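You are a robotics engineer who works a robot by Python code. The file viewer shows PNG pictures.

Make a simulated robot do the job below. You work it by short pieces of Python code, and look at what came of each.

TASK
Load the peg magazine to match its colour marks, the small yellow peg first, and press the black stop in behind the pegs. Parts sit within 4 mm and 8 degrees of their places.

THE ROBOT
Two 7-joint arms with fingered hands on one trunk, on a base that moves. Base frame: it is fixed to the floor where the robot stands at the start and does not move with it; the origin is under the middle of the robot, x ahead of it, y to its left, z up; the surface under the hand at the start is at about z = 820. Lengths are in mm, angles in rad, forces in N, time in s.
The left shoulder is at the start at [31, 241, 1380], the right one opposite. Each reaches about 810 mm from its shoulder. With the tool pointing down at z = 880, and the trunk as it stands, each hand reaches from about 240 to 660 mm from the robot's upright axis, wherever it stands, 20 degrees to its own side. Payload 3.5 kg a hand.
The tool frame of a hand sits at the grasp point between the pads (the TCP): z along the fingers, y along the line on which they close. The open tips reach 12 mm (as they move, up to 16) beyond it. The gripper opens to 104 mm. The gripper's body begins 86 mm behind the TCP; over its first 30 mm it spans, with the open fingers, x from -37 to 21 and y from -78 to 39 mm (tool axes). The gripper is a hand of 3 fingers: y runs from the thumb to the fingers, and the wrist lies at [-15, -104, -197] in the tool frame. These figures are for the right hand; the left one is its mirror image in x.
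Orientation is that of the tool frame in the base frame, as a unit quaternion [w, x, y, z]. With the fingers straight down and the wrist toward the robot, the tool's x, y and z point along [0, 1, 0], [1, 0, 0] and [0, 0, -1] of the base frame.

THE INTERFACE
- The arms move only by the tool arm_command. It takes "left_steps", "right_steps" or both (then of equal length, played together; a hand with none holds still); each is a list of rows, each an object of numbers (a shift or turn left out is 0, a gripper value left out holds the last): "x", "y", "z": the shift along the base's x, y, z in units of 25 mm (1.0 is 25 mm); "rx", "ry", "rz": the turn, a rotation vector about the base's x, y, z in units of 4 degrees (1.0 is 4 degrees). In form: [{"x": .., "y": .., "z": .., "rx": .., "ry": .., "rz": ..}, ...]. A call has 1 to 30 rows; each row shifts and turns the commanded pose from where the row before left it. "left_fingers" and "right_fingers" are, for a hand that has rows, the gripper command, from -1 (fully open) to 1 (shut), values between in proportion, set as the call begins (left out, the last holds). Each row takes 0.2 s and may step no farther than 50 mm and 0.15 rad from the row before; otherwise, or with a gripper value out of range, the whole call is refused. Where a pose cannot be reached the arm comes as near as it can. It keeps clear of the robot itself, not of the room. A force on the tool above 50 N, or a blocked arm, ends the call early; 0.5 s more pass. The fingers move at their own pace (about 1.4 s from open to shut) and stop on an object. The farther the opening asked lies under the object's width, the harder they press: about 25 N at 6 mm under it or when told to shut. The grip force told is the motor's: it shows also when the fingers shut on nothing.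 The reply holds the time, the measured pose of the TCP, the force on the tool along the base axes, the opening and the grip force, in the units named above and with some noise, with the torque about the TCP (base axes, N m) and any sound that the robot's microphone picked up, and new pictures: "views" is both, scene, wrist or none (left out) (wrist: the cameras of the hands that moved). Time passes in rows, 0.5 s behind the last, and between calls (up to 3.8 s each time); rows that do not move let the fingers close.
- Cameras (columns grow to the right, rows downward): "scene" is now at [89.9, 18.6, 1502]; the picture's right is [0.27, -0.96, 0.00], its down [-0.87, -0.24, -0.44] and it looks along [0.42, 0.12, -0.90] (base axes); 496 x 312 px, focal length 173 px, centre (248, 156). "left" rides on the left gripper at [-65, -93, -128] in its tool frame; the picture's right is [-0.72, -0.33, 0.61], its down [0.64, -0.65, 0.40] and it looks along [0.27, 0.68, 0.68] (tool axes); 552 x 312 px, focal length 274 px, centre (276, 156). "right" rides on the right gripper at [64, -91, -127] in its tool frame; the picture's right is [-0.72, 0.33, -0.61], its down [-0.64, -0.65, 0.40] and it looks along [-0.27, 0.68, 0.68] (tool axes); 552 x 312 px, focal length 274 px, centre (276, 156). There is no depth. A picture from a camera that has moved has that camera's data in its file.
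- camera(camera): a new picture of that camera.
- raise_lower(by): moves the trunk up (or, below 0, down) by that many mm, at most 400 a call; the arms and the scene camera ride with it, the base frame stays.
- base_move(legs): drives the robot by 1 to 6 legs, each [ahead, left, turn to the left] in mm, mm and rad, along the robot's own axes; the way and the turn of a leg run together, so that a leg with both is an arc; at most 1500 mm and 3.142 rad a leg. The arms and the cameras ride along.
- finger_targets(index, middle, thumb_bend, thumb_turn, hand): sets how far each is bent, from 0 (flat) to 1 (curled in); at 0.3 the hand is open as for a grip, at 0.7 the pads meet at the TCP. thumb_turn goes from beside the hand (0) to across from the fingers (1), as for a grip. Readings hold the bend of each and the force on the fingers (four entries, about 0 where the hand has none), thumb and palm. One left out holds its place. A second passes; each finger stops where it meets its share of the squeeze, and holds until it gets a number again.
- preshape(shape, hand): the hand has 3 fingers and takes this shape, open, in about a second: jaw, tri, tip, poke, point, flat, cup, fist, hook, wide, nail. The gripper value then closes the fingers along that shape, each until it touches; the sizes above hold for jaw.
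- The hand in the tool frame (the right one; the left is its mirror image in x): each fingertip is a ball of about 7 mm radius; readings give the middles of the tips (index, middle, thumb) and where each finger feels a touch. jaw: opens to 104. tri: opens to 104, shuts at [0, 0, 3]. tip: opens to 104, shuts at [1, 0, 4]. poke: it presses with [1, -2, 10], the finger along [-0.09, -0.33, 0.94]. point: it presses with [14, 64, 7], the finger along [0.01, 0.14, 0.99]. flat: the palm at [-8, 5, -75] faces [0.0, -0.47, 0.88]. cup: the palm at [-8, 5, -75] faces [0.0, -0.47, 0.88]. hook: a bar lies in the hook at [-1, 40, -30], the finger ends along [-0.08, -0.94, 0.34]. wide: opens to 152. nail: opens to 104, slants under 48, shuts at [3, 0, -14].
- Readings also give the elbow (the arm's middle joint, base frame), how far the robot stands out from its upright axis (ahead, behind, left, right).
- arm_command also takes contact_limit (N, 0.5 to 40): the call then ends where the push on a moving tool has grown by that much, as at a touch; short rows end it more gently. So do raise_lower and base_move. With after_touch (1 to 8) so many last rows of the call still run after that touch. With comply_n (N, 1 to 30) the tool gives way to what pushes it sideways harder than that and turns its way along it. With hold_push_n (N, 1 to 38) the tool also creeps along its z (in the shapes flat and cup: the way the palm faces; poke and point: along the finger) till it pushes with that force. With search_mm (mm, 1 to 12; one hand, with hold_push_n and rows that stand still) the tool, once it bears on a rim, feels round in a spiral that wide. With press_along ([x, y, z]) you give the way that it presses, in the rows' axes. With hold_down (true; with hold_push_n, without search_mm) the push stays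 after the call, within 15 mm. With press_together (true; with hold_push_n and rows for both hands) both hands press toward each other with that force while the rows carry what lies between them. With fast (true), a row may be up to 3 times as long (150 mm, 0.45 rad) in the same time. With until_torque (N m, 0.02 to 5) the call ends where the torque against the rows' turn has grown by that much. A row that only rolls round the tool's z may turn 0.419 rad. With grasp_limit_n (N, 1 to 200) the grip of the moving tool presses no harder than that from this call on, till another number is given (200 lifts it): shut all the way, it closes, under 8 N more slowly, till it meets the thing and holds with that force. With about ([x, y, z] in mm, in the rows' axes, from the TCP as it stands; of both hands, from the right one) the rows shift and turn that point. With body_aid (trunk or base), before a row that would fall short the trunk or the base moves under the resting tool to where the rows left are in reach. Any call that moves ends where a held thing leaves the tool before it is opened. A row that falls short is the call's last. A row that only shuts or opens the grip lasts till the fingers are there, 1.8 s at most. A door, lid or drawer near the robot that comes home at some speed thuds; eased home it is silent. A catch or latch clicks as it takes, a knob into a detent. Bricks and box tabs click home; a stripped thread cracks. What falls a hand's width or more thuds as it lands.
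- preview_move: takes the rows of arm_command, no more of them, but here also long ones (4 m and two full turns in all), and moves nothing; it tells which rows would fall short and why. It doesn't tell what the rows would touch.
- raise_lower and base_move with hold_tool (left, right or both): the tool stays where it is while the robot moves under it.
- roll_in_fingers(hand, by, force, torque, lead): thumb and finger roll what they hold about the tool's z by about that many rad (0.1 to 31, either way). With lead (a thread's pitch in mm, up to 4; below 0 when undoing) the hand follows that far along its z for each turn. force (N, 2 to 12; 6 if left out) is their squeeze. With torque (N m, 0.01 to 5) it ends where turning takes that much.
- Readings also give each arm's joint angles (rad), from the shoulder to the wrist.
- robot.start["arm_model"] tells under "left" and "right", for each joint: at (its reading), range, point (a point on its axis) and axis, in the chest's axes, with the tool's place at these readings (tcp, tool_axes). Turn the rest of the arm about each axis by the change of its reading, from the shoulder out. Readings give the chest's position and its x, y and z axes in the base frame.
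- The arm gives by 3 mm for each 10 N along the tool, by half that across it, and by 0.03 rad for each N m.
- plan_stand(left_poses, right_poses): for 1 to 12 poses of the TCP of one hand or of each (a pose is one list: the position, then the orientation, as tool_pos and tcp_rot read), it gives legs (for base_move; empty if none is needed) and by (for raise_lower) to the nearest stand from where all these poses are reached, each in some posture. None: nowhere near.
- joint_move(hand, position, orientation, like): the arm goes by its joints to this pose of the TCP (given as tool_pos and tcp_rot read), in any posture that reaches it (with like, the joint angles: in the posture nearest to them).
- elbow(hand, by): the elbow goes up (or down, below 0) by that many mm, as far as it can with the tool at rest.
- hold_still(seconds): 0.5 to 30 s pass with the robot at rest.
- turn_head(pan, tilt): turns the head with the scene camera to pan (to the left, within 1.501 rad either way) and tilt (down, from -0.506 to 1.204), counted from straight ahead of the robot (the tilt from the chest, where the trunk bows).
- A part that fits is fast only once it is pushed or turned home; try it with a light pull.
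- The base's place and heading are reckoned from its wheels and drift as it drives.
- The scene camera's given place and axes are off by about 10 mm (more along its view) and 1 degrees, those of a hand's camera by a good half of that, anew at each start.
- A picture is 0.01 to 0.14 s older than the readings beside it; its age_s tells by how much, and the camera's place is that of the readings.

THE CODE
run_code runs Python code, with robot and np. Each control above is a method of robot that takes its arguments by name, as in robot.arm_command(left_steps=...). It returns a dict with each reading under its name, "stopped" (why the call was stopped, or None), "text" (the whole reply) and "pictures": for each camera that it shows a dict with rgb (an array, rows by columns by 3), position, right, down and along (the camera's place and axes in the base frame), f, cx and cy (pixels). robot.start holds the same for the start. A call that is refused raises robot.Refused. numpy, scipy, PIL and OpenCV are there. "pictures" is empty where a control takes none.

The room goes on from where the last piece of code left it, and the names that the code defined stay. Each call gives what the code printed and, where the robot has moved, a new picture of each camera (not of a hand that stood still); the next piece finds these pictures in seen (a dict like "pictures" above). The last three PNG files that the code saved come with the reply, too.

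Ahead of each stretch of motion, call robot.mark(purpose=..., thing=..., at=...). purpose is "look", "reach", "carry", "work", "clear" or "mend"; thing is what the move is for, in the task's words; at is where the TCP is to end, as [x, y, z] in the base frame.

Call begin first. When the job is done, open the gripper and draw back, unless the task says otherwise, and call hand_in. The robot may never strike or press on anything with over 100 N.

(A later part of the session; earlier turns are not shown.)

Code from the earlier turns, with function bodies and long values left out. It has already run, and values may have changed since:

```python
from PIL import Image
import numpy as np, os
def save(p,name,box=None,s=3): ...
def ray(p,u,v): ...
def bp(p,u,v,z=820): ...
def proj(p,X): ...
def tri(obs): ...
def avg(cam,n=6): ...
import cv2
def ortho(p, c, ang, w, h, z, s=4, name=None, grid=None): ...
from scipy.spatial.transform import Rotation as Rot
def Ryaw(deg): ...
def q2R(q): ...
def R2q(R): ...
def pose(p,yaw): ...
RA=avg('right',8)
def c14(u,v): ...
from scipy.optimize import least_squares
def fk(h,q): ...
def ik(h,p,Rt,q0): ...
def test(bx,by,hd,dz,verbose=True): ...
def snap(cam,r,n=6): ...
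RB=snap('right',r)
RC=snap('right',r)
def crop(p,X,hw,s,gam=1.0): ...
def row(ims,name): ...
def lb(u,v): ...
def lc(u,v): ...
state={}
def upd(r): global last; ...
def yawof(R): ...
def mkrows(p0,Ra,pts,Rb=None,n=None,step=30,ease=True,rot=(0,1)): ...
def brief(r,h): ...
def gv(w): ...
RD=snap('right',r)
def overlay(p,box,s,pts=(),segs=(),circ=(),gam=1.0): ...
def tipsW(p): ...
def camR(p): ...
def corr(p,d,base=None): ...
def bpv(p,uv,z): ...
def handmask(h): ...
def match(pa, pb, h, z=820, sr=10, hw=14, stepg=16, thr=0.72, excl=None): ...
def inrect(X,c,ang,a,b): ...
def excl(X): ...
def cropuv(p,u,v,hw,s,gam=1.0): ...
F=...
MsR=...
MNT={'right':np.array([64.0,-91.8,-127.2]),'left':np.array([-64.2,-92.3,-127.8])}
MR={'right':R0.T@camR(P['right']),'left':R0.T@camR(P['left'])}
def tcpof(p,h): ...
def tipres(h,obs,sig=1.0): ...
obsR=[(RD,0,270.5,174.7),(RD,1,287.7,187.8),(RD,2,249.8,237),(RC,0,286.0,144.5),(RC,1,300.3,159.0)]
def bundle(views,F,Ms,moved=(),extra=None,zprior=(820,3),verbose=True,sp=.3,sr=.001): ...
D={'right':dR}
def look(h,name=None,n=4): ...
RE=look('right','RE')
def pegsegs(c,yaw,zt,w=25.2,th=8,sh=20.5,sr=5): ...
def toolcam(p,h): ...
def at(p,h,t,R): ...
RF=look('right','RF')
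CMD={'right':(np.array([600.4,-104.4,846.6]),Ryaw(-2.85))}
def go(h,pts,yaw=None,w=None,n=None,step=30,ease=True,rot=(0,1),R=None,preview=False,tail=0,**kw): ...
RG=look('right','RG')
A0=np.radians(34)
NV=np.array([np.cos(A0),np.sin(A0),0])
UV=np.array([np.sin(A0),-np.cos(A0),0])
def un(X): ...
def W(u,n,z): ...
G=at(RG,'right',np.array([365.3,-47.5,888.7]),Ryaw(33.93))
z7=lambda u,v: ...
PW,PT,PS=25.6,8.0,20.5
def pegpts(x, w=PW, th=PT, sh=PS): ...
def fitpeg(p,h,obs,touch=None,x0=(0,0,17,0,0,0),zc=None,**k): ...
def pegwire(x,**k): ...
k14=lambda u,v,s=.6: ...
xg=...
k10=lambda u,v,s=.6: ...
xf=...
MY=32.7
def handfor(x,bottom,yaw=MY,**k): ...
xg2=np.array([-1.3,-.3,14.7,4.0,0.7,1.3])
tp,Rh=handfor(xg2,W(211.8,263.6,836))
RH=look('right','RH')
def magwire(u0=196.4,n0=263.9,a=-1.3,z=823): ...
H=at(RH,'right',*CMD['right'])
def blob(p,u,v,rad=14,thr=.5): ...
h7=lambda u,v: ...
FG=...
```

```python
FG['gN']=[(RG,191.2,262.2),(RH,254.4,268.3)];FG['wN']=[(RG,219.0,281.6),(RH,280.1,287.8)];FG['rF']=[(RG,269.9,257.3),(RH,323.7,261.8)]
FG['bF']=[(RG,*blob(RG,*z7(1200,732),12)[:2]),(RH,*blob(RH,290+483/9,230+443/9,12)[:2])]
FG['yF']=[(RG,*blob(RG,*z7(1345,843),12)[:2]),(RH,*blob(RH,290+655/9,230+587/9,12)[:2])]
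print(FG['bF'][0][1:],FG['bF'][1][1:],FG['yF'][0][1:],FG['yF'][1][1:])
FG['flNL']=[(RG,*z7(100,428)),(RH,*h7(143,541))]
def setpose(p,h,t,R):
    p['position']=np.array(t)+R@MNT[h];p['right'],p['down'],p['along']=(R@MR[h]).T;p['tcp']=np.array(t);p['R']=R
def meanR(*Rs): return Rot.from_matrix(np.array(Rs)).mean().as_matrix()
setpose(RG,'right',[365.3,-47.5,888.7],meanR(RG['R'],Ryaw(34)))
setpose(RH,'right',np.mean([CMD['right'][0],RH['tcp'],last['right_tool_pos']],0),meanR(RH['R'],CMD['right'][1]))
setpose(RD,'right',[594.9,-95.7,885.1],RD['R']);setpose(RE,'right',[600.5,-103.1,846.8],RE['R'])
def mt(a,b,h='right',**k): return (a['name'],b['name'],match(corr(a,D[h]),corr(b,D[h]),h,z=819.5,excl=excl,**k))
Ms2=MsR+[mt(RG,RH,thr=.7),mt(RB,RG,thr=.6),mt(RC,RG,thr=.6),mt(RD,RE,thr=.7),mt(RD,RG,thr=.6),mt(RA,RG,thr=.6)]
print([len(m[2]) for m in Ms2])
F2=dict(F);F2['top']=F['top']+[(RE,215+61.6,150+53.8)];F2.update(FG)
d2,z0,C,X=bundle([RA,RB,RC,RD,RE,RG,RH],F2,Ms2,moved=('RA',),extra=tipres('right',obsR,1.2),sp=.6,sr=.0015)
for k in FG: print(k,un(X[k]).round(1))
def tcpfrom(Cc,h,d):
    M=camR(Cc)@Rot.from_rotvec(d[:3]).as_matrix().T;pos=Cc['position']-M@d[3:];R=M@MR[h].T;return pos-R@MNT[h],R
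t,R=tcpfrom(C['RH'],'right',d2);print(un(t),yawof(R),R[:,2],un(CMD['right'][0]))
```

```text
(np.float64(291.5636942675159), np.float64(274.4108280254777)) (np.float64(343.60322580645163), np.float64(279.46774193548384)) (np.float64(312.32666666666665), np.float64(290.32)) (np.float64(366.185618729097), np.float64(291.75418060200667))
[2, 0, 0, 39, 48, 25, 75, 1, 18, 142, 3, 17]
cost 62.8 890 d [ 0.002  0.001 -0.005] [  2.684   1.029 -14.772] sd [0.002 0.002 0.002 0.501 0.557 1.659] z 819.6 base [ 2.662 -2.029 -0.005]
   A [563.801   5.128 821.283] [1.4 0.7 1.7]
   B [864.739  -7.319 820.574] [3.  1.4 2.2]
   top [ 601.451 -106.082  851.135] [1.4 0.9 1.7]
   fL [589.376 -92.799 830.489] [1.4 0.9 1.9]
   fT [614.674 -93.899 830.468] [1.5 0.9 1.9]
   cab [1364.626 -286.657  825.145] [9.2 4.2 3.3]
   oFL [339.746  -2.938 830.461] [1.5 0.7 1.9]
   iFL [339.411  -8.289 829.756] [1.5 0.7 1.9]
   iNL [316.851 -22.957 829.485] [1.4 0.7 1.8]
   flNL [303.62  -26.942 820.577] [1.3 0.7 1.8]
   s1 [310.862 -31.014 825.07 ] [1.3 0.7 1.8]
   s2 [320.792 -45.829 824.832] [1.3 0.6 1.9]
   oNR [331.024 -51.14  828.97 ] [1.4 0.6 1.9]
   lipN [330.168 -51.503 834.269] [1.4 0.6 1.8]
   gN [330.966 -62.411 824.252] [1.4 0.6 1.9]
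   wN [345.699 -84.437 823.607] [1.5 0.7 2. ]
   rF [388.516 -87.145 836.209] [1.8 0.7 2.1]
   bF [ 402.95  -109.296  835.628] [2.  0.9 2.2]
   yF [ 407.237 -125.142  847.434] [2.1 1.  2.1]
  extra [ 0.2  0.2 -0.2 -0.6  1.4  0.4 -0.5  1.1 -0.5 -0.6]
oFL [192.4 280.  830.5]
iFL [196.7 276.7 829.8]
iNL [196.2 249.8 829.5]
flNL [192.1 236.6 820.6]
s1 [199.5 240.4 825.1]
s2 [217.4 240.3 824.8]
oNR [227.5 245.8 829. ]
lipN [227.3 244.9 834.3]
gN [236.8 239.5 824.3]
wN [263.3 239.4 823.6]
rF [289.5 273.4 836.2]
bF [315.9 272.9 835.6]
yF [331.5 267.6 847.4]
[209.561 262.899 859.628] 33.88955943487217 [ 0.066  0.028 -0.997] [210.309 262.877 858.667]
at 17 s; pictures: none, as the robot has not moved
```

```python
del F2['yF']
d2,z0,C,X=bundle([RA,RB,RC,RD,RE,RG,RH],F2,Ms2,moved=('RA',),extra=tipres('right',obsR,1.2),sp=.6,sr=.0015,verbose=False)
print(d2,z0)
for k in FG:
    if k in X: print(k,un(X[k]).round(1),end='; ')
t,R=tcpfrom(C['RH'],'right',d2);print(un(t),yawof(R))
D['right']=d2
xg=fitpeg(RG,'right',dict(tpm=k14(236,548),tpp=k14(437,175),bpm=k14(148,588),bpp=k14(340,228,1.2),tmm=k14(618,855),bmm=k14(515,897),stem=k14(790,335,1.2)),touch=(-1.5,.1,3.6))
bot=t+R@pegpts(xg)[0]['bot'];print('bottom',un(bot))
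nc=(un(X['iFL'])[1]+un(X['iNL'])[1])/2-15.5*np.tan(np.radians(1.1));print(nc)
```

```text
[  0.002   0.     -0.004   2.744   1.094 -14.698] 819.6269934728886
oFL [192.3 280.1 830.5]; iFL [196.6 276.8 829.8]; iNL [196.1 249.8 829.6]; flNL [192.  236.6 820.8]; s1 [199.4 240.3 825.3]; s2 [217.2 240.3 825. ]; oNR [227.4 245.9 829.1]; lipN [227.2 244.9 834.4]; gN [236.6 239.5 824.4]; wN [263.2 239.4 823.6]; rF [289.5 273.6 835.9]; bF [316.1 273.2 835.2]; [209.515 263.058 859.515] 33.944340122696985
peg [-1.3 -0.2 14.1  4.7  1.   1.4] sd [0.3 0.4 0.7 1.5 1.3 1. ] res [-0.3 -1.1 -0.5 -1.5 -1.2  0.4  0.1 -0.6  0.7  1.1  0.9  1.1  0.3  1.6 -0.1 -1.1] bottom [-1.1 -0.8 22.1]
bottom [210.927 263.763 837.452]
263.0105013652241
at 17 s; pictures: none, as the robot has not moved
```

```python
p0=CMD['right'][0]
robot.mark(purpose="carry",thing="small yellow peg",at=[335,-28,845])
r=go('right',[p0+W(.7,-.7,-4),p0+W(.7,-.7,-15.5)],n=6,ease=False,contact_limit=3)
print(un(r['right_tool_pos']))
RI=look('right','RI')
overlay(RI,(190,160,320,280),9,gam=.55).save('a.png')
```

```text
right t 18.1 stopped stopped in row 4 (right hand): the force on the tool changed by as much as was asked; the commanded pose now lies on the row's line, as far along as the tool got pos [333.9, -27.5, 853.8] yaw 33.93 z [ 0.066  0.026 -0.997] F [0.4, -1.4, 0.4] T [-0.02, 0.0, -0.01] w 1.3 gf 12.4
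   tips [[6.2, 7.0, 2.9], [-11.3, 2.6, 3.9], [-0.1, -10.7, 1.8]] ff [10.9, 9.8, 0.1, 0.1, 10.0, 0.1] q [1.442, 0.237, -1.873, 2.105, -2.658, 1.651, -1.239]
    right_touch [[2.2, 4.5, 3.4], [-6.4, 1.8, 3.2], [-1.7, -3.3, 3.0]]
[209.513 261.438 853.8  ]
  look right [335.4  -26.99 853.01] yaw 33.95 z [ 0.064  0.027 -0.998]
at 18 s; pictures: scene, right, a.png
```

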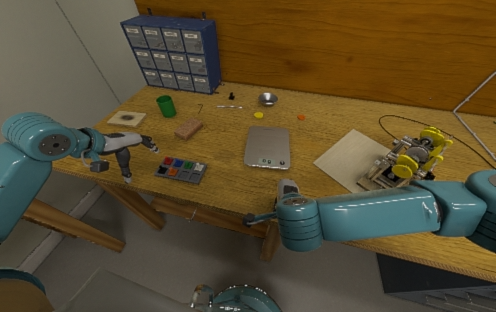

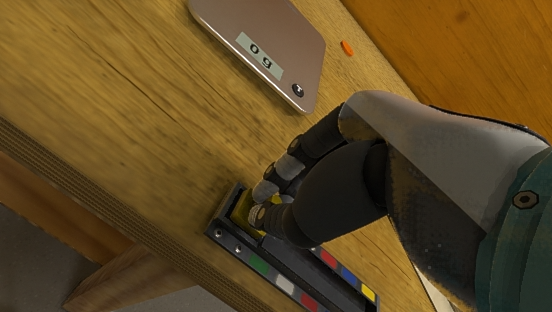

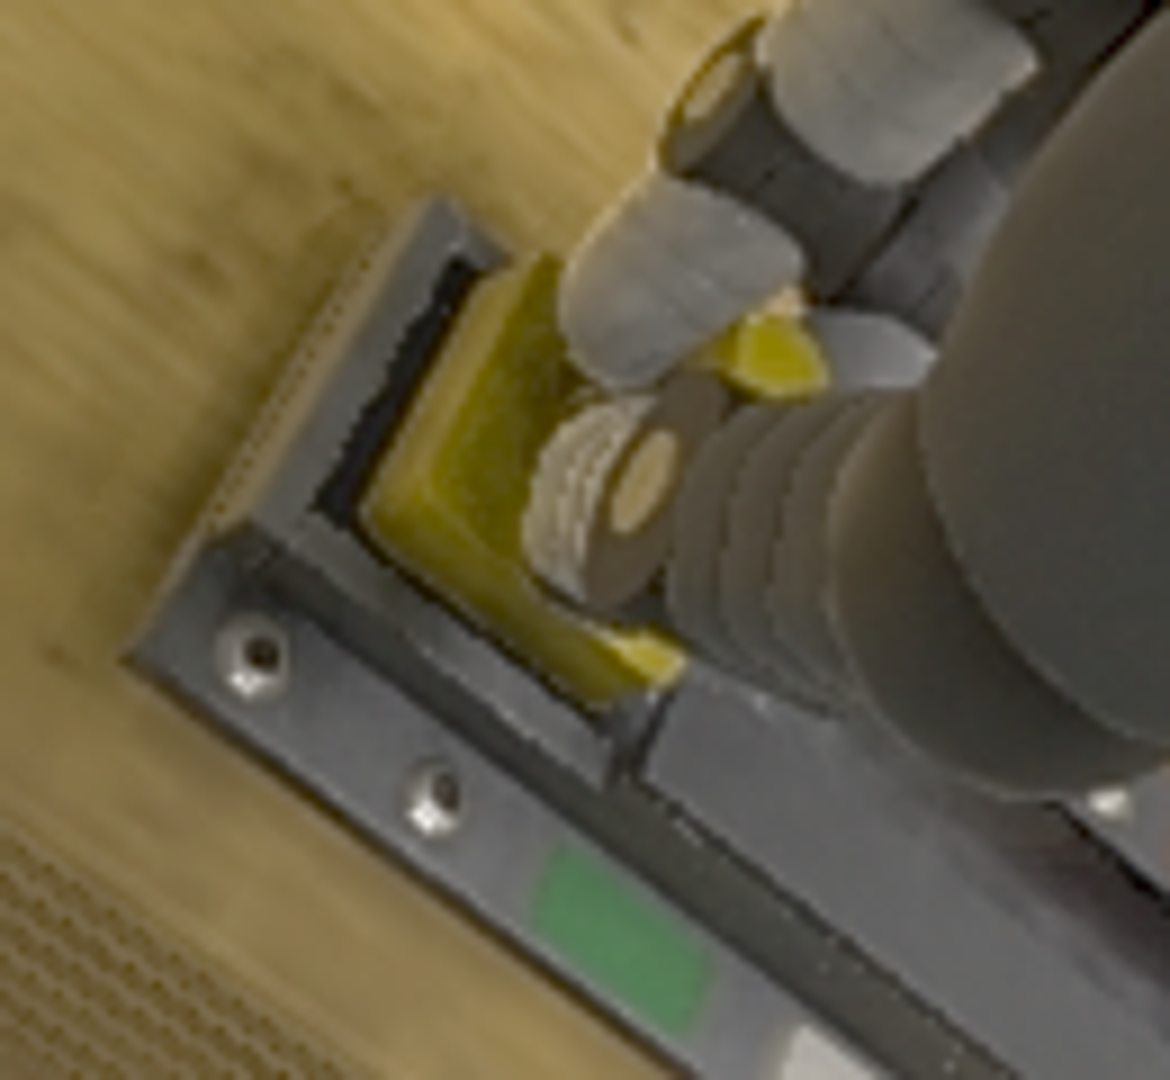

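```python
I=at(RI,'right',W(210,262.2,853.5),CMD['right'][1])
i9=lambda u,v:(190+u/9,160+v/9)
for k,uv in dict(iNL=(308,515),iNR=(605,742),iFL=(455,252),fbL=(355,515),fbB=(592,715),fbT=(484,272),ftL=(424,487),ftT=(545,248)).items(): print(k,un(bp(I,*i9(*uv),830)).round(1),un(bp(I,*i9(*uv),838)).round(1))
im=ortho(I,W(212,263,0),A0,60,50,830,18,None,5);Image.fromarray((255*(im/255.)**.55).astype(np.uint8)).save('o1.png')
```

```text
iNL [195.4 248.8 830. ] [192.6 243.8 838. ]
iNR [225.5 249.  830. ] [221.2 243.9 838. ]
iFL [195.8 276.6 830. ] [193.  270.1 838. ]
fbL [198.7 251.3 830. ] [195.7 246.1 838. ]
fbB [223.6 250.2 830. ] [219.3 245.1 838. ]
fbT [198.9 277.  830. ] [195.9 270.4 838. ]
ftL [202.6 257.  830. ] [199.5 251.5 838. ]
ftT [202.8 283.2 830. ] [199.6 276.3 838. ]
at 18 s; pictures: o1.png
```

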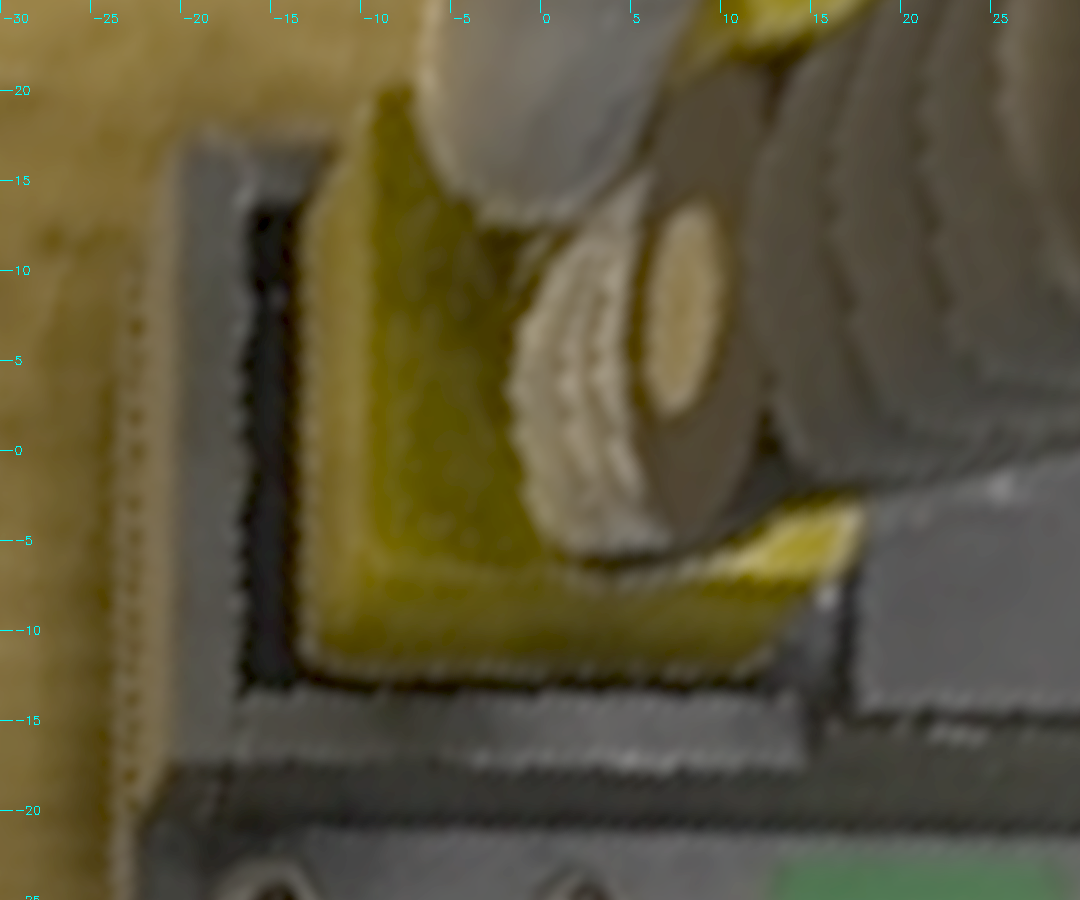

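```python
CMD['right']=(W(210.6,262.2,853.3),Rh)
def rel(h,ds,**kw):
    rows=[]
    for d in ds:
        v=W(*d[:3])/25;rows.append(dict(x=float(v[0]),y=float(v[1]),z=float(v[2]),**({'rz':d[3]/4} if len(d)>3 else {})))
    if 'w' in kw: kw[h+'_fingers']=gv(kw.pop('w'))
    r=robot.arm_command(**{h+'_steps':rows},**kw);upd(r);brief(r,h)
    p,R=CMD[h]
    if r['stopped'] is None and 'hold_push_n' not in kw and 'comply_n' not in kw:
        CMD[h]=(p+W(*np.sum([d[:3] for d in ds],0)),Rot.from_euler('z',sum(d[3] for d in ds if len(d)>3),degrees=True).as_matrix()@R)
    else: CMD[h]=(state[h][0],R)
    print('   un',un(r[h+'_tool_pos']).round(1),'cmd',un(CMD[h][0]).round(1),'Fun',un(r[h+'_contact_force']).round(1))
    return r
r=rel('right',[(0,-.6,0),(0,0,-1.5),(0,0,-2),(0,0,-2),(0,0,-2),(0,0,-1.5)],contact_limit=3.5)
RJ=look('right','RJ')
J=at(RJ,'right',*CMD['right'])
overlay(J,(190,160,320,280),9,gam=.55).save('a.png')
```

```text
right t 19.4 stopped stopped in row 4 (right hand): the force on the tool changed by as much as was asked; the commanded pose now lies on the row's line, as far along as the tool got pos [334.7, -27.4, 852.8] yaw 33.93 z [ 0.066  0.026 -0.997] F [-0.6, -0.7, 0.6] T [-0.01, 0.01, -0.02] w 1.3 gf 12.1
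   tips [[6.2, 7.0, 2.9], [-11.3, 2.6, 3.9], [-0.1, -10.7, 1.8]] ff [11.0, 10.4, 0.0, 0.1, 11.0, 0.0] q [1.477, 0.222, -1.913, 2.101, -2.639, 1.628, -1.199]
    right_touch [[1.1, 3.2, 3.5], [-6.0, 2.5, 4.2], [-0.6, -5.4, 3.3]]
   un [209.9 262.2 852.8] cmd [209.9 262.2 852.8] Fun [ 0.2 -0.9  0.6]
  look right [334.86 -26.97 852.98] yaw 34.00 z [ 0.065  0.027 -0.998]
at 19 s; pictures: scene, a.png
```

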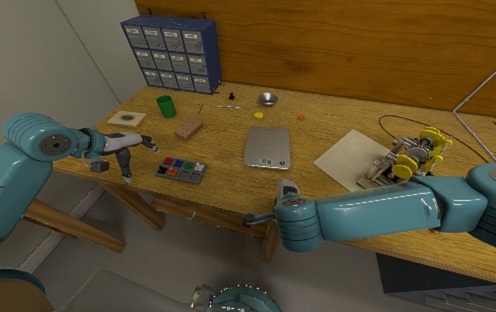

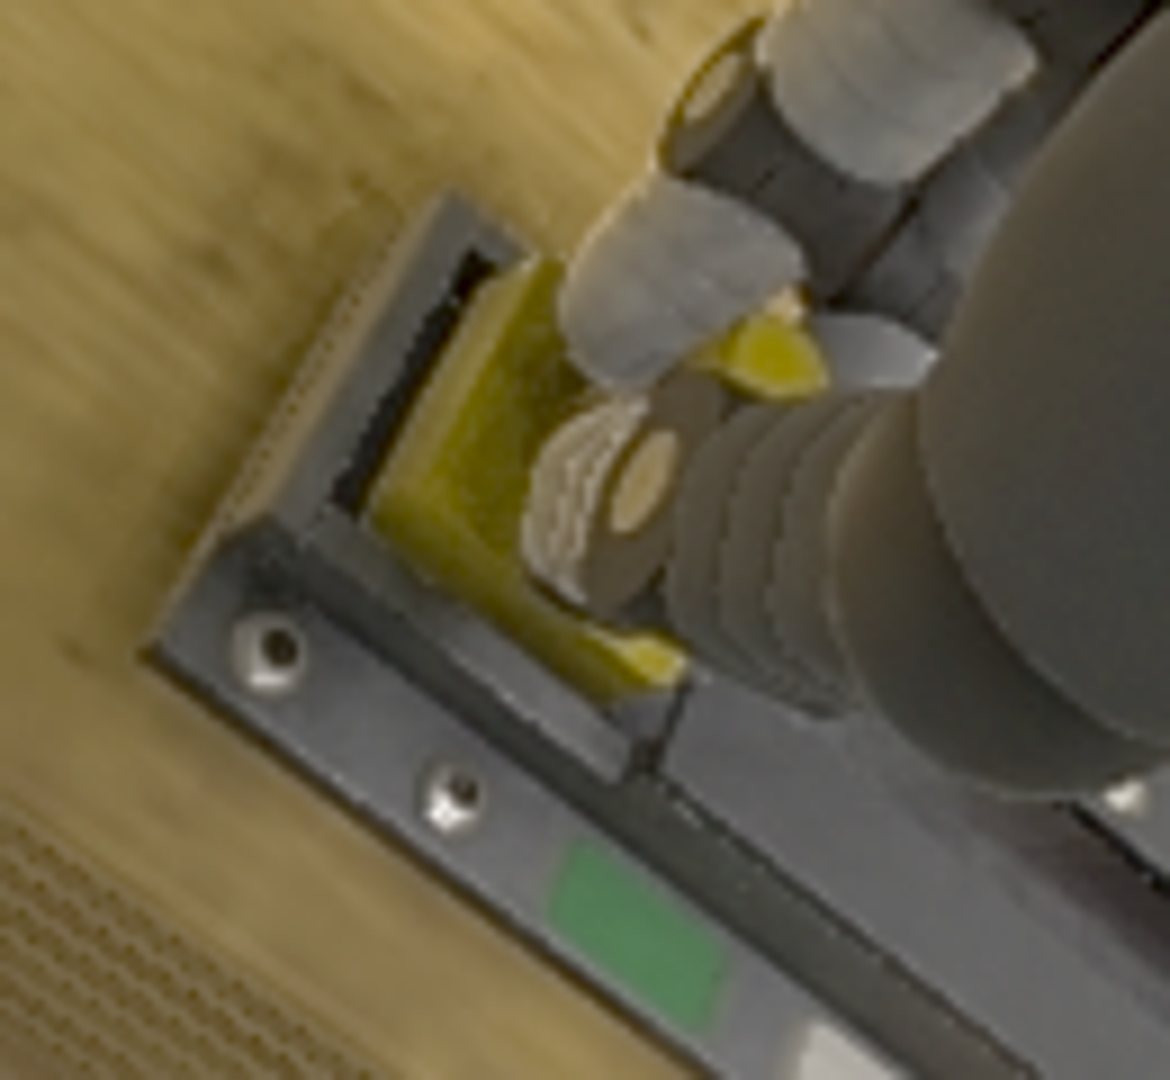

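```python
def og(p,c,w,h,z,s,g=5,gam=.55):
    im=ortho(p,c,A0,w,h,z,s,None,g);return Image.fromarray((255*(im/255.)**gam).astype(np.uint8))
RJ=look('right','RJ',10)
J=at(RJ,'right',W(210,262.2,853.5),Rh)
row([og(I,W(212,263,0),48,44,830,16),og(J,W(212,263,0),48,44,830,16)],'o1.png')
```

```text
look right [334.86 -26.97 852.98] yaw 34.00 z [ 0.065  0.027 -0.998]
at 19 s; pictures: o1.png
```

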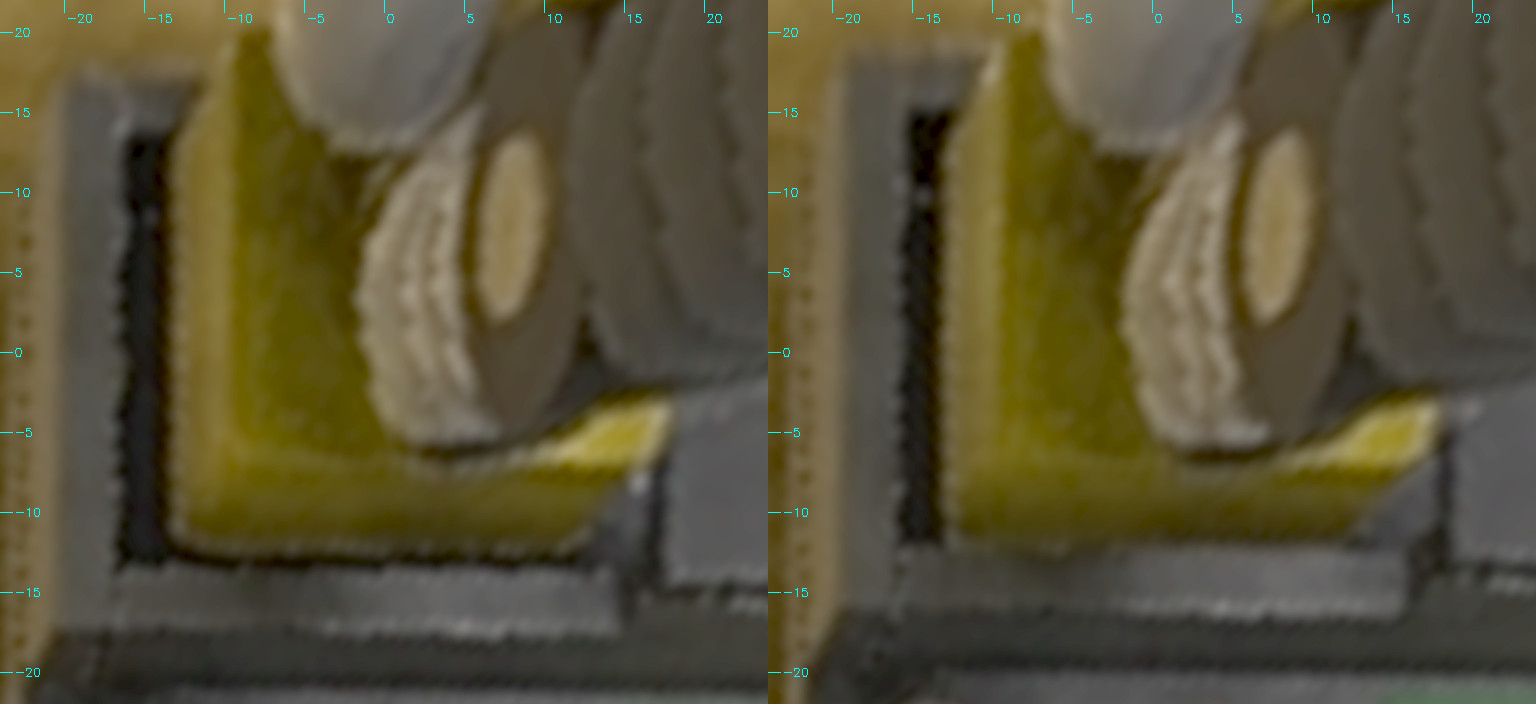

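```python
r=rel('right',[(0,0,0),(.2,.25,0,-.2),(.2,.25,0,-.2),(.2,.25,0,-.2),(0,.25,0),(0,0,0),(0,0,0),(0,0,0)],hold_push_n=3,press_along=[0,0,-1])
print(r['text'][:300])
RK=look('right','RK',6)
K=at(RK,'right',*CMD['right'])
row([overlay(K,(190,160,320,280),6,gam=.55),og(K,W(212,263,0),48,44,830,16)],'a.png')
```

```text
right t 21.4 stopped None pos [334.9, -27.0, 847.0] yaw 33.51 z [ 0.065  0.024 -0.998] F [-1.5, -0.1, 3.3] T [-0.02, 0.0, -0.03] w 1.3 gf 12.0
   tips [[6.2, 7.0, 2.9], [-10.7, 2.1, 3.4], [-0.1, -10.7, 1.8]] ff [11.0, 10.1, 0.0, 0.0, 11.2, 0.0] q [1.466, 0.22, -1.92, 2.087, -2.649, 1.625, -1.19]
    left_mean force [0.11, -0.02, -0.03]
    right_mean force [-1.12, -0.98, 1.78]
    right_touch [[2.3, 4.4, 2.8], [-6.0, 2.2, 3.8], [-0.5, -5.1, 3.5]]
   un [209.7 262.5 847. ] cmd [209.7 262.5 847. ] Fun [-0.8 -1.3  3.3]
t: 21.4
left_tool_pos: [99.8, 318.2, 922.5]
left_tcp_rot: [-0.001, 0.499, 0.867, -0.001]
left_contact_force: [-0.5, 0.5, 0.1]
left_mean force: [0.11, -0.02, -0.03]
left_ft_torque: [0.02, -0.03, 0.0]
left_grip_width: 103.5
left_grip_force: 0.0
left_shape: jaw
left_bend: [0.3, 0.3, 0.3, 0.97]
left_fin
  look right [335.3  -27.91 846.71] yaw 33.39 z [ 0.064  0.025 -0.998]
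at 21 s; pictures: scene, right, a.png
```

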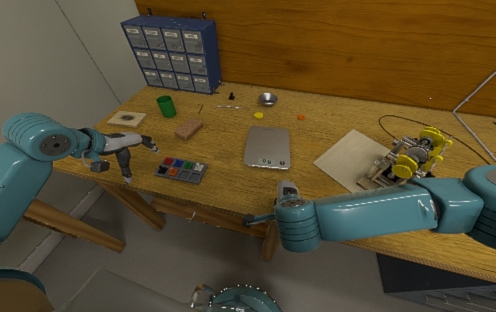

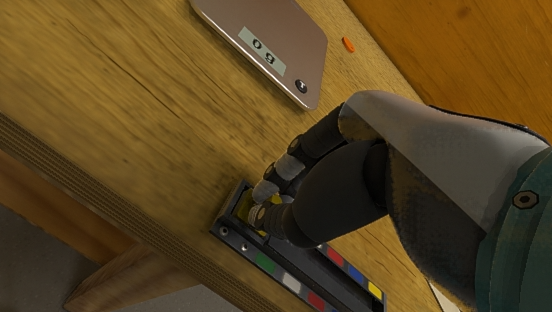

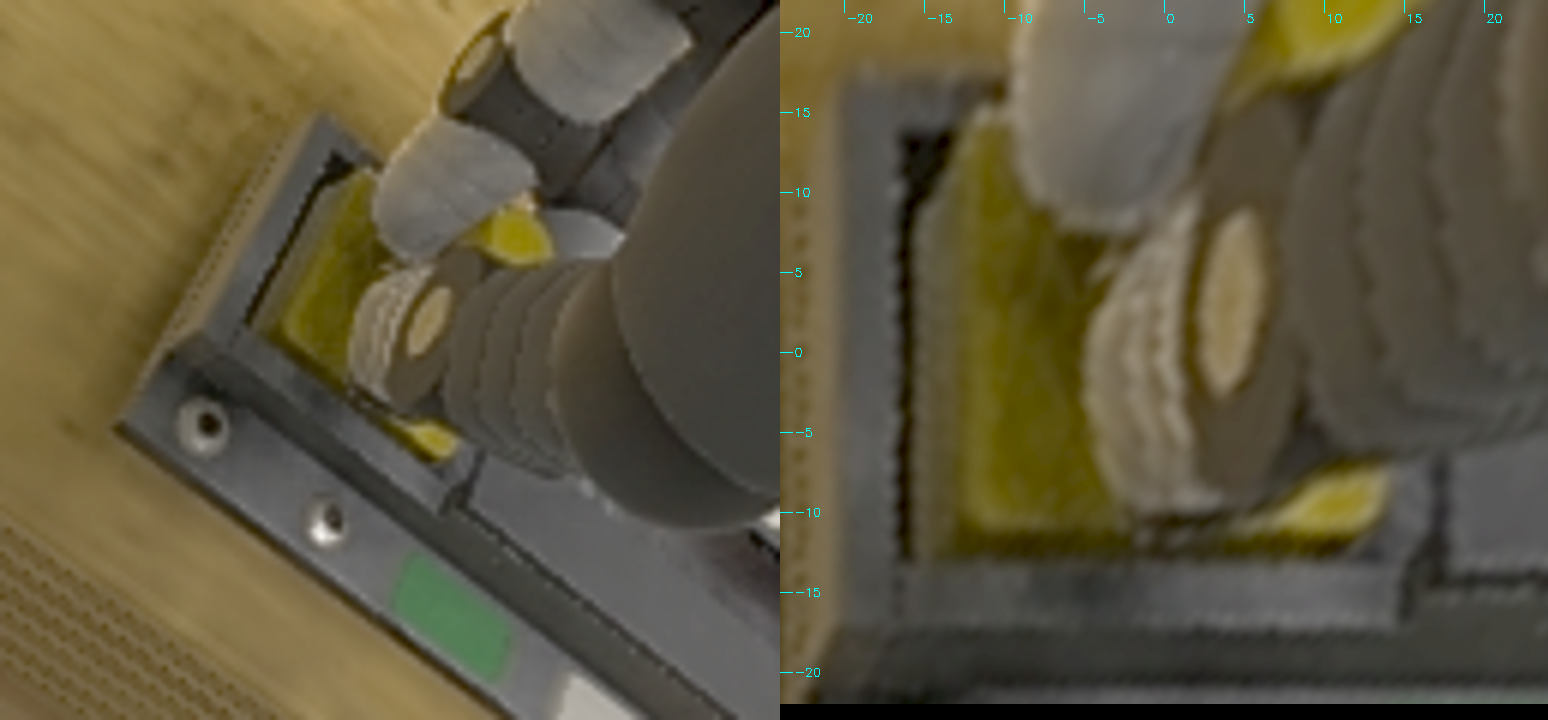

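```python
SL=-0.019
robot.mark(purpose="work",thing="small yellow peg",at=[float(v) for v in W(341,260,847).round()])
r=rel('right',[(1,-.25,1.0)]+[(5,5*SL,0)]*7,contact_limit=6)
RL=look('right','RL',4)
L=at(RL,'right',*CMD['right'])
overlay(L,(150,130,350,290),6,gam=.55).save('a.png')
```

```text
right t 23.1 stopped stopped in row 6 (right hand): the force on the tool changed by as much as was asked; the commanded pose now lies on the row's line, as far along as the tool got pos [340.1, -37.4, 846.7] yaw 33.51 z [ 0.063  0.028 -0.998] F [-0.8, -0.9, 2.2] T [-0.03, 0.02, -0.01] w 0.1 gf 11.1
   tips [[5.5, 6.6, 3.3], [-11.5, 3.7, 3.8], [3.1, -8.0, 3.4]] ff [10.5, 13.5, 0.0, 0.0, 11.4, 0.0] q [1.477, 0.264, -1.932, 2.124, -2.663, 1.611, -1.19]
    right_touch [[2.4, 4.5, 3.1], [-6.7, 1.5, 4.5], [0.2, -3.6, 3.3]]
   un [221.2 261.  846.7] cmd [221.2 261.  846.7] Fun [ 0.3 -1.2  2.2]
  look right [342.32 -38.03 847.03] yaw 33.62 z [ 0.063  0.03  -0.998]
at 23 s; pictures: scene, right, a.png
```

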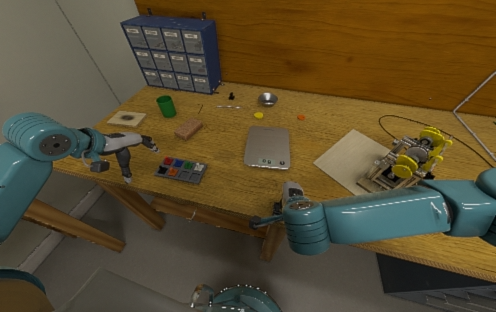

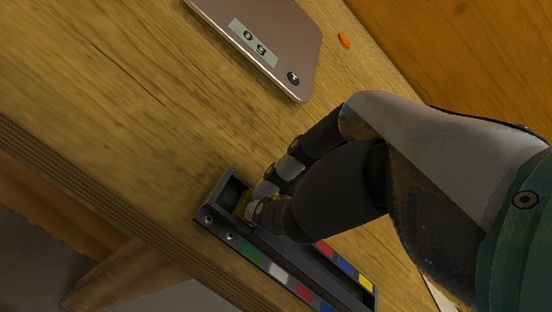

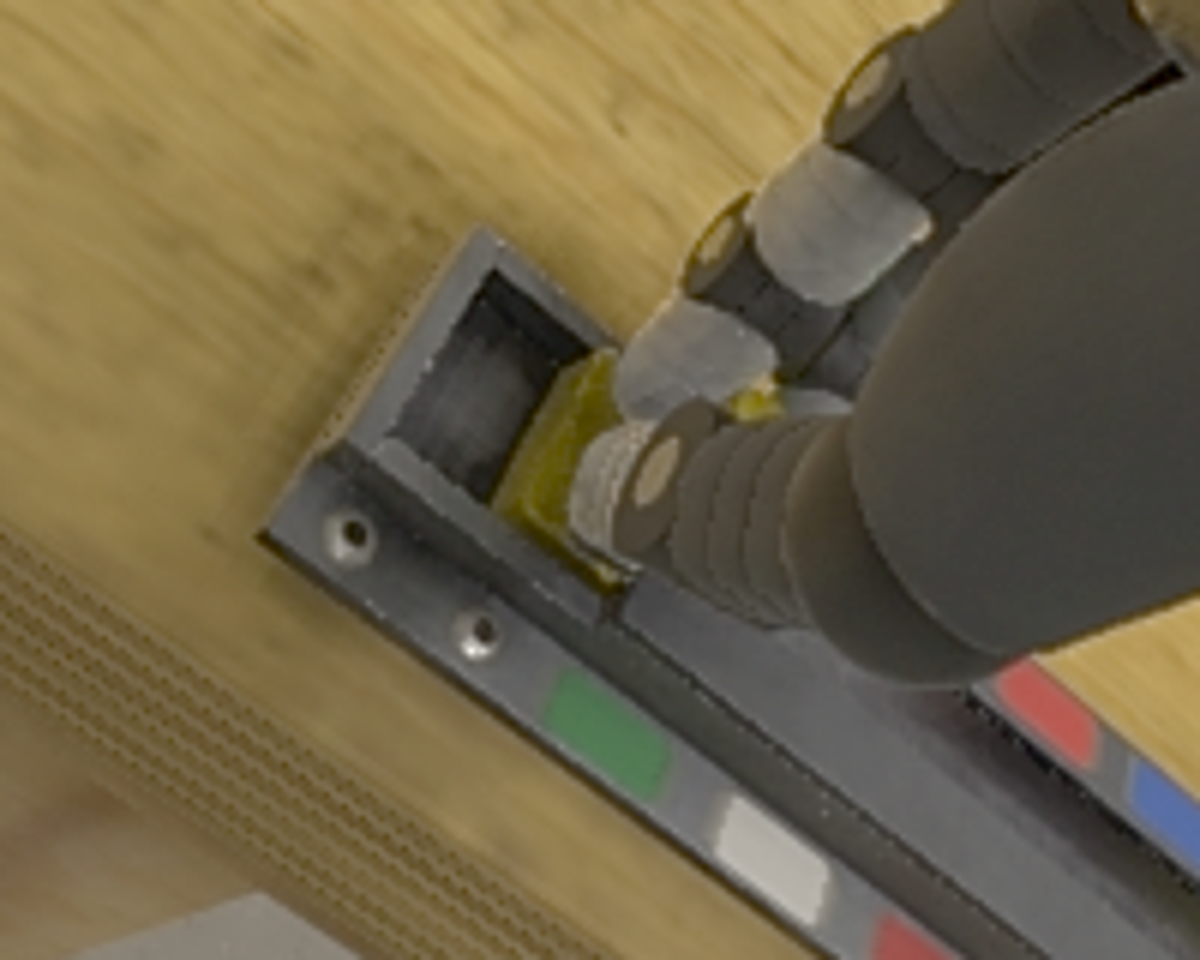

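```python
CMD['right']=(W(222,261.6,846.9),CMD['right'][1])
Rnow=meanR(state['right'][1],q2R(last['right_tcp_rot']));CMD['right']=(CMD['right'][0],Rnow)
robot.mark(purpose="mend",thing="small yellow peg",at=[float(v) for v in W(221.5,262.3,851).round()])
rows=[{}]+mkrows(*CMD['right'],[W(221.5,262.3,851.0)],Ryaw(33),n=2,ease=False)
r=robot.arm_command(right_steps=rows,right_fingers=gv(15));upd(r);brief(r,'right');CMD['right']=(W(221.5,262.3,851.0),Ryaw(33))
RM=look('right','RM',4)
M=at(RM,'right',*CMD['right'])
overlay(M,(190,150,320,270),9,segs=pegsegs(W(223,262.7,0),32.9,831.7,26)+magwire(196.4,263.25,-1.1,823.6),gam=.55).save('a.png')
```

```text
right t 25.0 stopped None pos [340.6, -37.5, 850.8] yaw 32.61 z [ 0.002 -0.005 -1.   ] F [-2.4, -0.5, -0.4] T [-0.01, -0.01, -0.01] w 15.1 gf 9.2
   tips [[6.1, 9.6, 2.1], [-10.9, 12.8, 2.0], [1.2, -9.0, 1.4]] ff [2.0, 0.0, 0.0, 0.0, 5.0, 0.0] q [1.485, 0.276, -1.89, 2.101, -2.571, 1.58, -1.223]
    right_touch [[2.8, 4.8, 2.6], None, [-0.2, -4.1, 2.7]]
  look right [341.35 -37.69 849.31] yaw 32.55 z [ 0.003 -0.003 -1.   ]
at 25 s; pictures: scene, right, a.png
```

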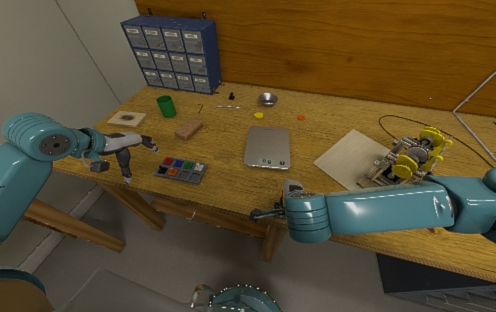

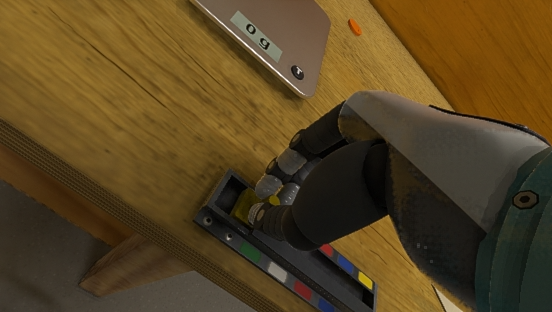

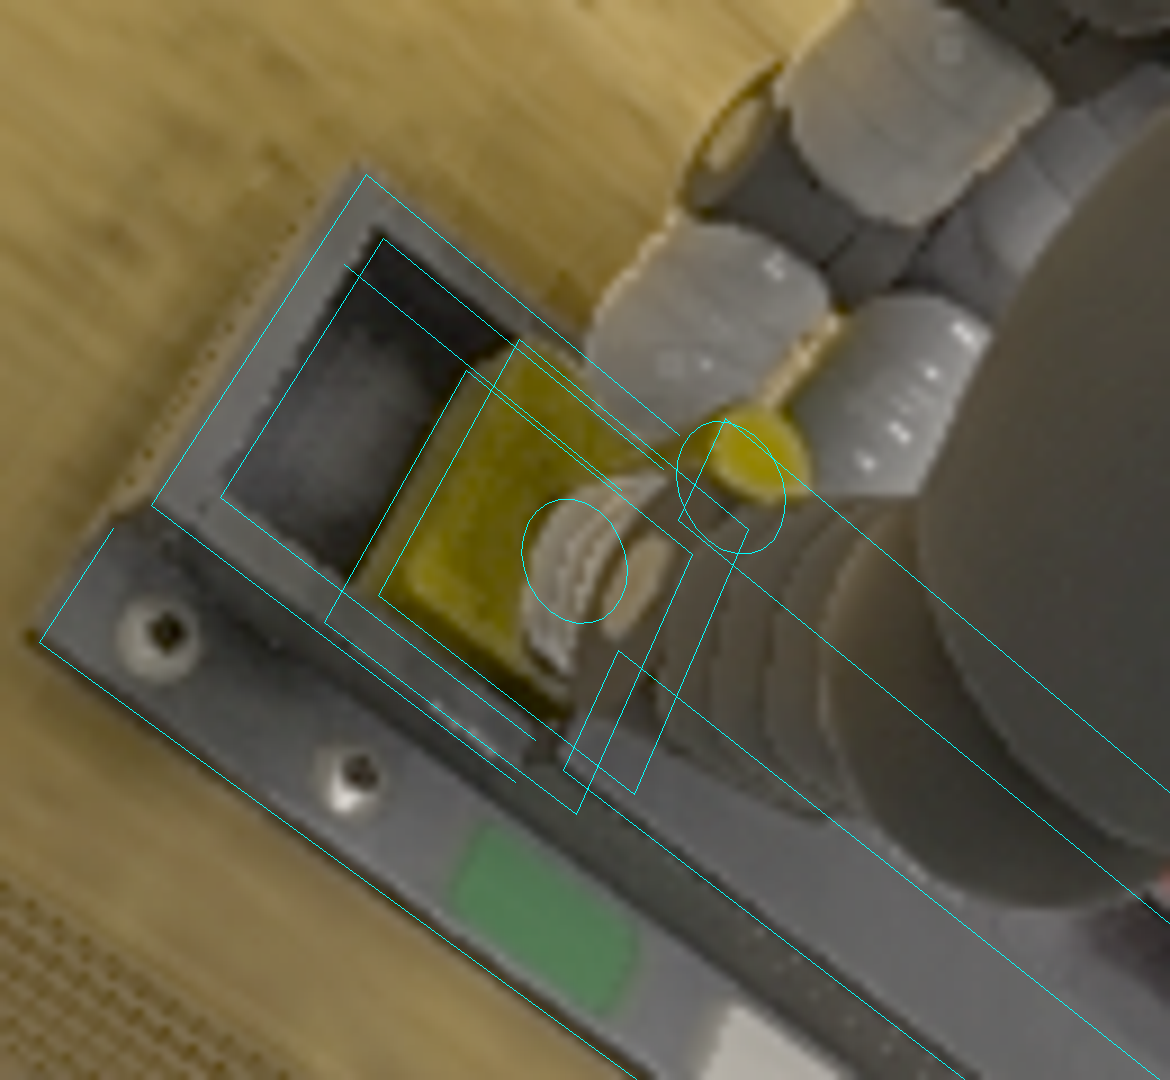

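```python
r=robot.hold_still(seconds=0.5);upd(r);brief(r,'right');print(r['right_bend'])
RM=look('right','RM',4)
M=at(RM,'right',*CMD['right'])
overlay(M,(190,150,320,270),9,gam=.55).save('a.png')
```

```text
right t 25.5 stopped None pos [341.7, -36.9, 850.7] yaw 32.77 z [ 0.004 -0.005 -1.   ] F [-0.8, -0.8, 0.2] T [0.03, -0.01, -0.01] w 14.4 gf 0.0
   tips [[6.4, 10.9, 1.7], [-10.5, 14.7, 3.7], [0.2, -11.0, 1.9]] ff [0.0, 0.1, 0.0, 0.0, 1.1, 0.0] q [1.487, 0.278, -1.888, 2.103, -2.573, 1.576, -1.225]
    left_mean force [0.36, 0.23, 0.24]
    right_mean force [-1.94, -1.3, -0.47]
    right_touch [None, None, [-1.5, -5.0, 1.7]]
[0.69, 0.65, 0.66, 1.0]
  look right [342.22 -36.51 851.22] yaw 32.82 z [ 0.005 -0.001 -1.   ]
at 25 s; pictures: scene, a.png
```

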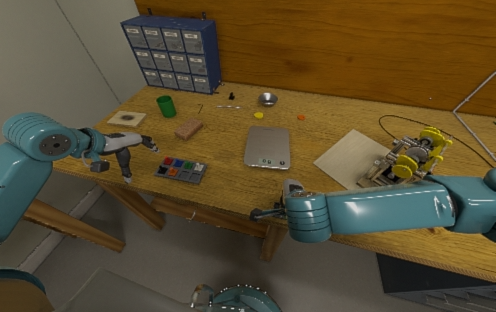

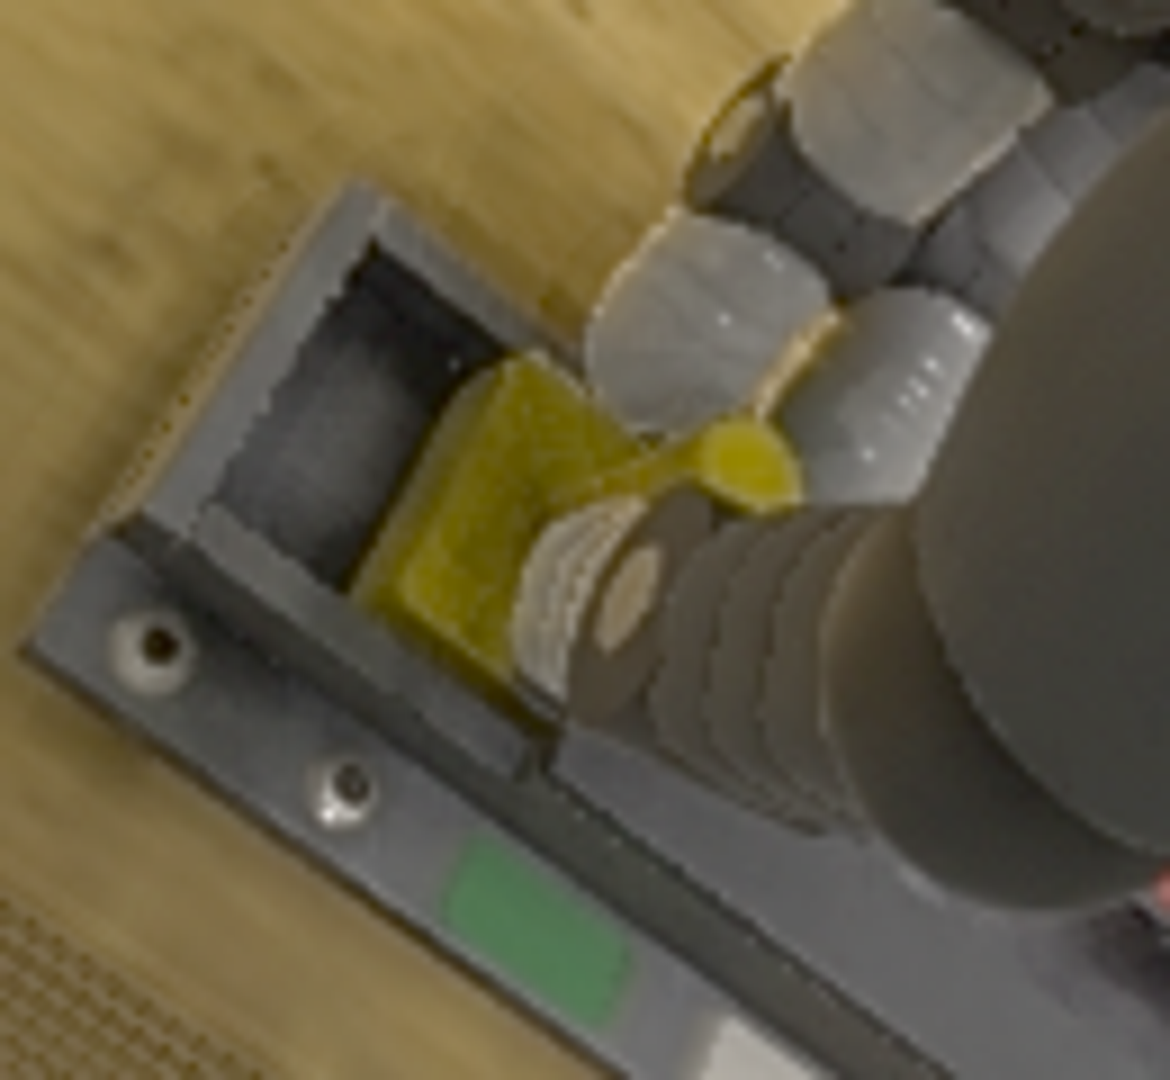

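```python
m9=lambda u,v,s=.6:np.array([190+u/9,150+v/9,s])
xm=fitpeg(RM,'right',dict(tpm=m9(392,592),tpp=m9(522,343),bpp=m9(463,385,1),stem=m9(750,467)),touch=(-2.8,-.3,1.7),w=26)
M=at(RM,'right',W(221.6,262.7,851),Ryaw(32.8))
overlay(M,(190,150,320,270),9,segs=pegsegs(W(224,262.7,0),32.9,831.7,26)+magwire(196.4,263.25,-1.1,823.6),gam=.55).save('a.png')
```

```text
peg [-1.3 -1.  16.9  5.3  0.9  1.1] sd [0.4 0.5 0.7 1.4 1.5 1.3] res [ 0.2  0.   0.   0.6  0.2 -0.2  0.8  1.5 -2.5 -1.3] bottom [-1.2 -1.8 24.9]
at 25 s; pictures: a.png
```

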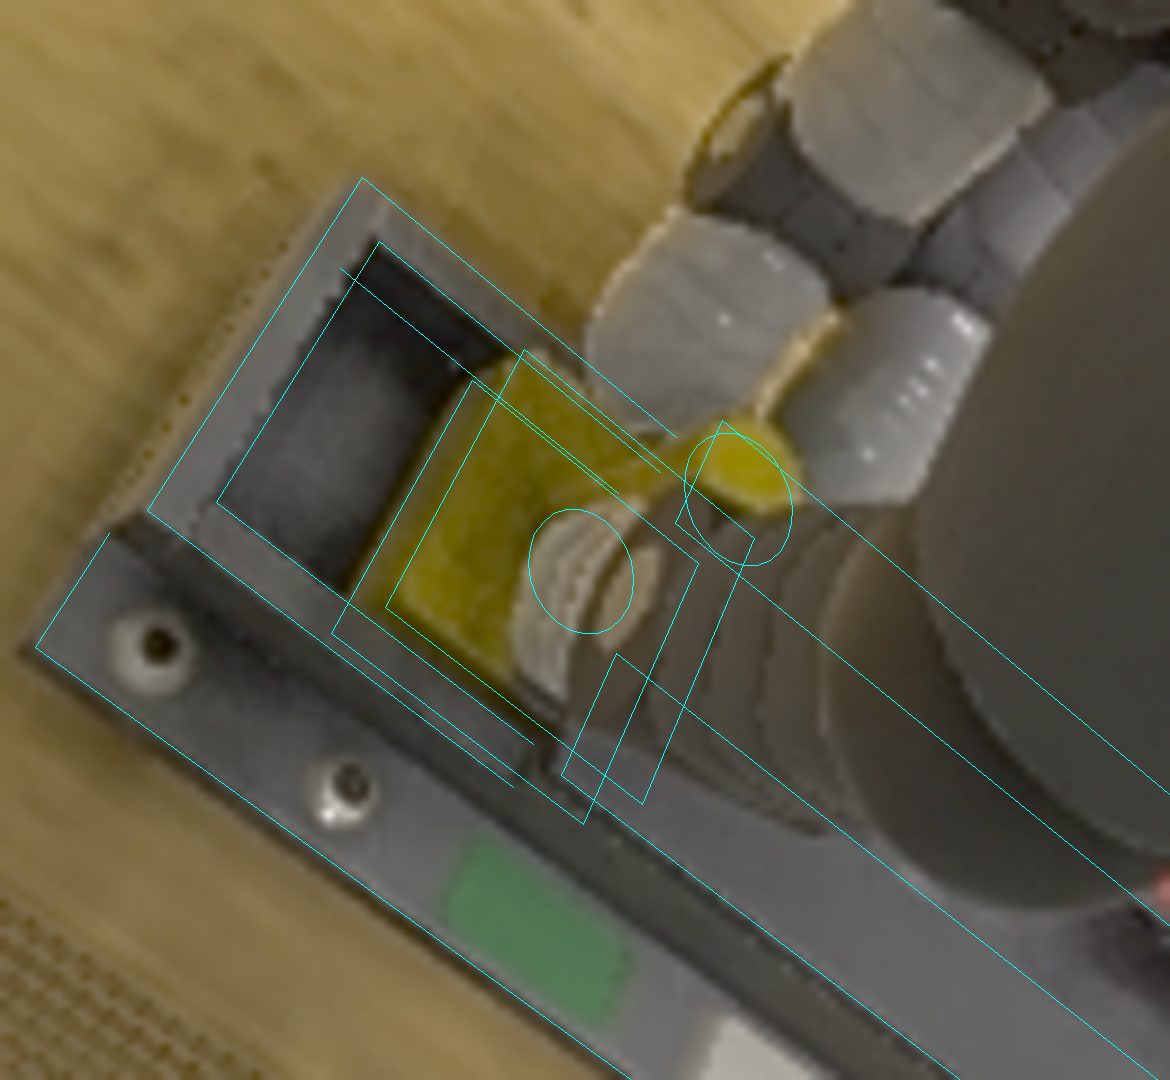

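```python
CMD['right']=(W(221.6,262.7,851),Ryaw(32.8))
r=rel('right',[(0,-1.2,-.3)]+[(0,0,0)]*4,w=0,grasp_limit_n=6)
RM=look('right','RM',4)
M=at(RM,'right',*CMD['right'])
overlay(M,(190,150,320,270),9,segs=pegsegs(W(224,262.7,0),32.9,831.7,26),gam=.55).save('a.png')
```

```text
right t 27.0 stopped None pos [342.3, -37.1, 849.7] yaw 32.77 z [ 0.004 -0.005 -1.   ] F [-0.6, -0.1, 0.1] T [0.0, -0.02, 0.02] w 3.9 gf 4.7
   tips [[6.0, 2.6, 3.8], [-11.4, 8.1, 3.8], [0.3, -11.7, 3.5]] ff [1.1, 1.4, 0.0, 0.0, 1.6, 0.0] q [1.485, 0.278, -1.892, 2.105, -2.574, 1.576, -1.223]
    left_mean force [-0.14, -0.37, 0.14]
    right_mean force [0.38, 0.2, 0.24]
    right_touch [[1.7, 1.0, 3.6], [-7.6, 2.5, 3.9], [-1.9, -5.3, 1.5]]
   un [222.2 263.  849.7] cmd [221.6 261.5 850.7] Fun [-0.3 -0.6  0.1]
  look right [341.73 -37.92 849.63] yaw 32.80 z [ 0.005 -0.    -1.   ]
at 27 s; pictures: scene, right, a.png
```

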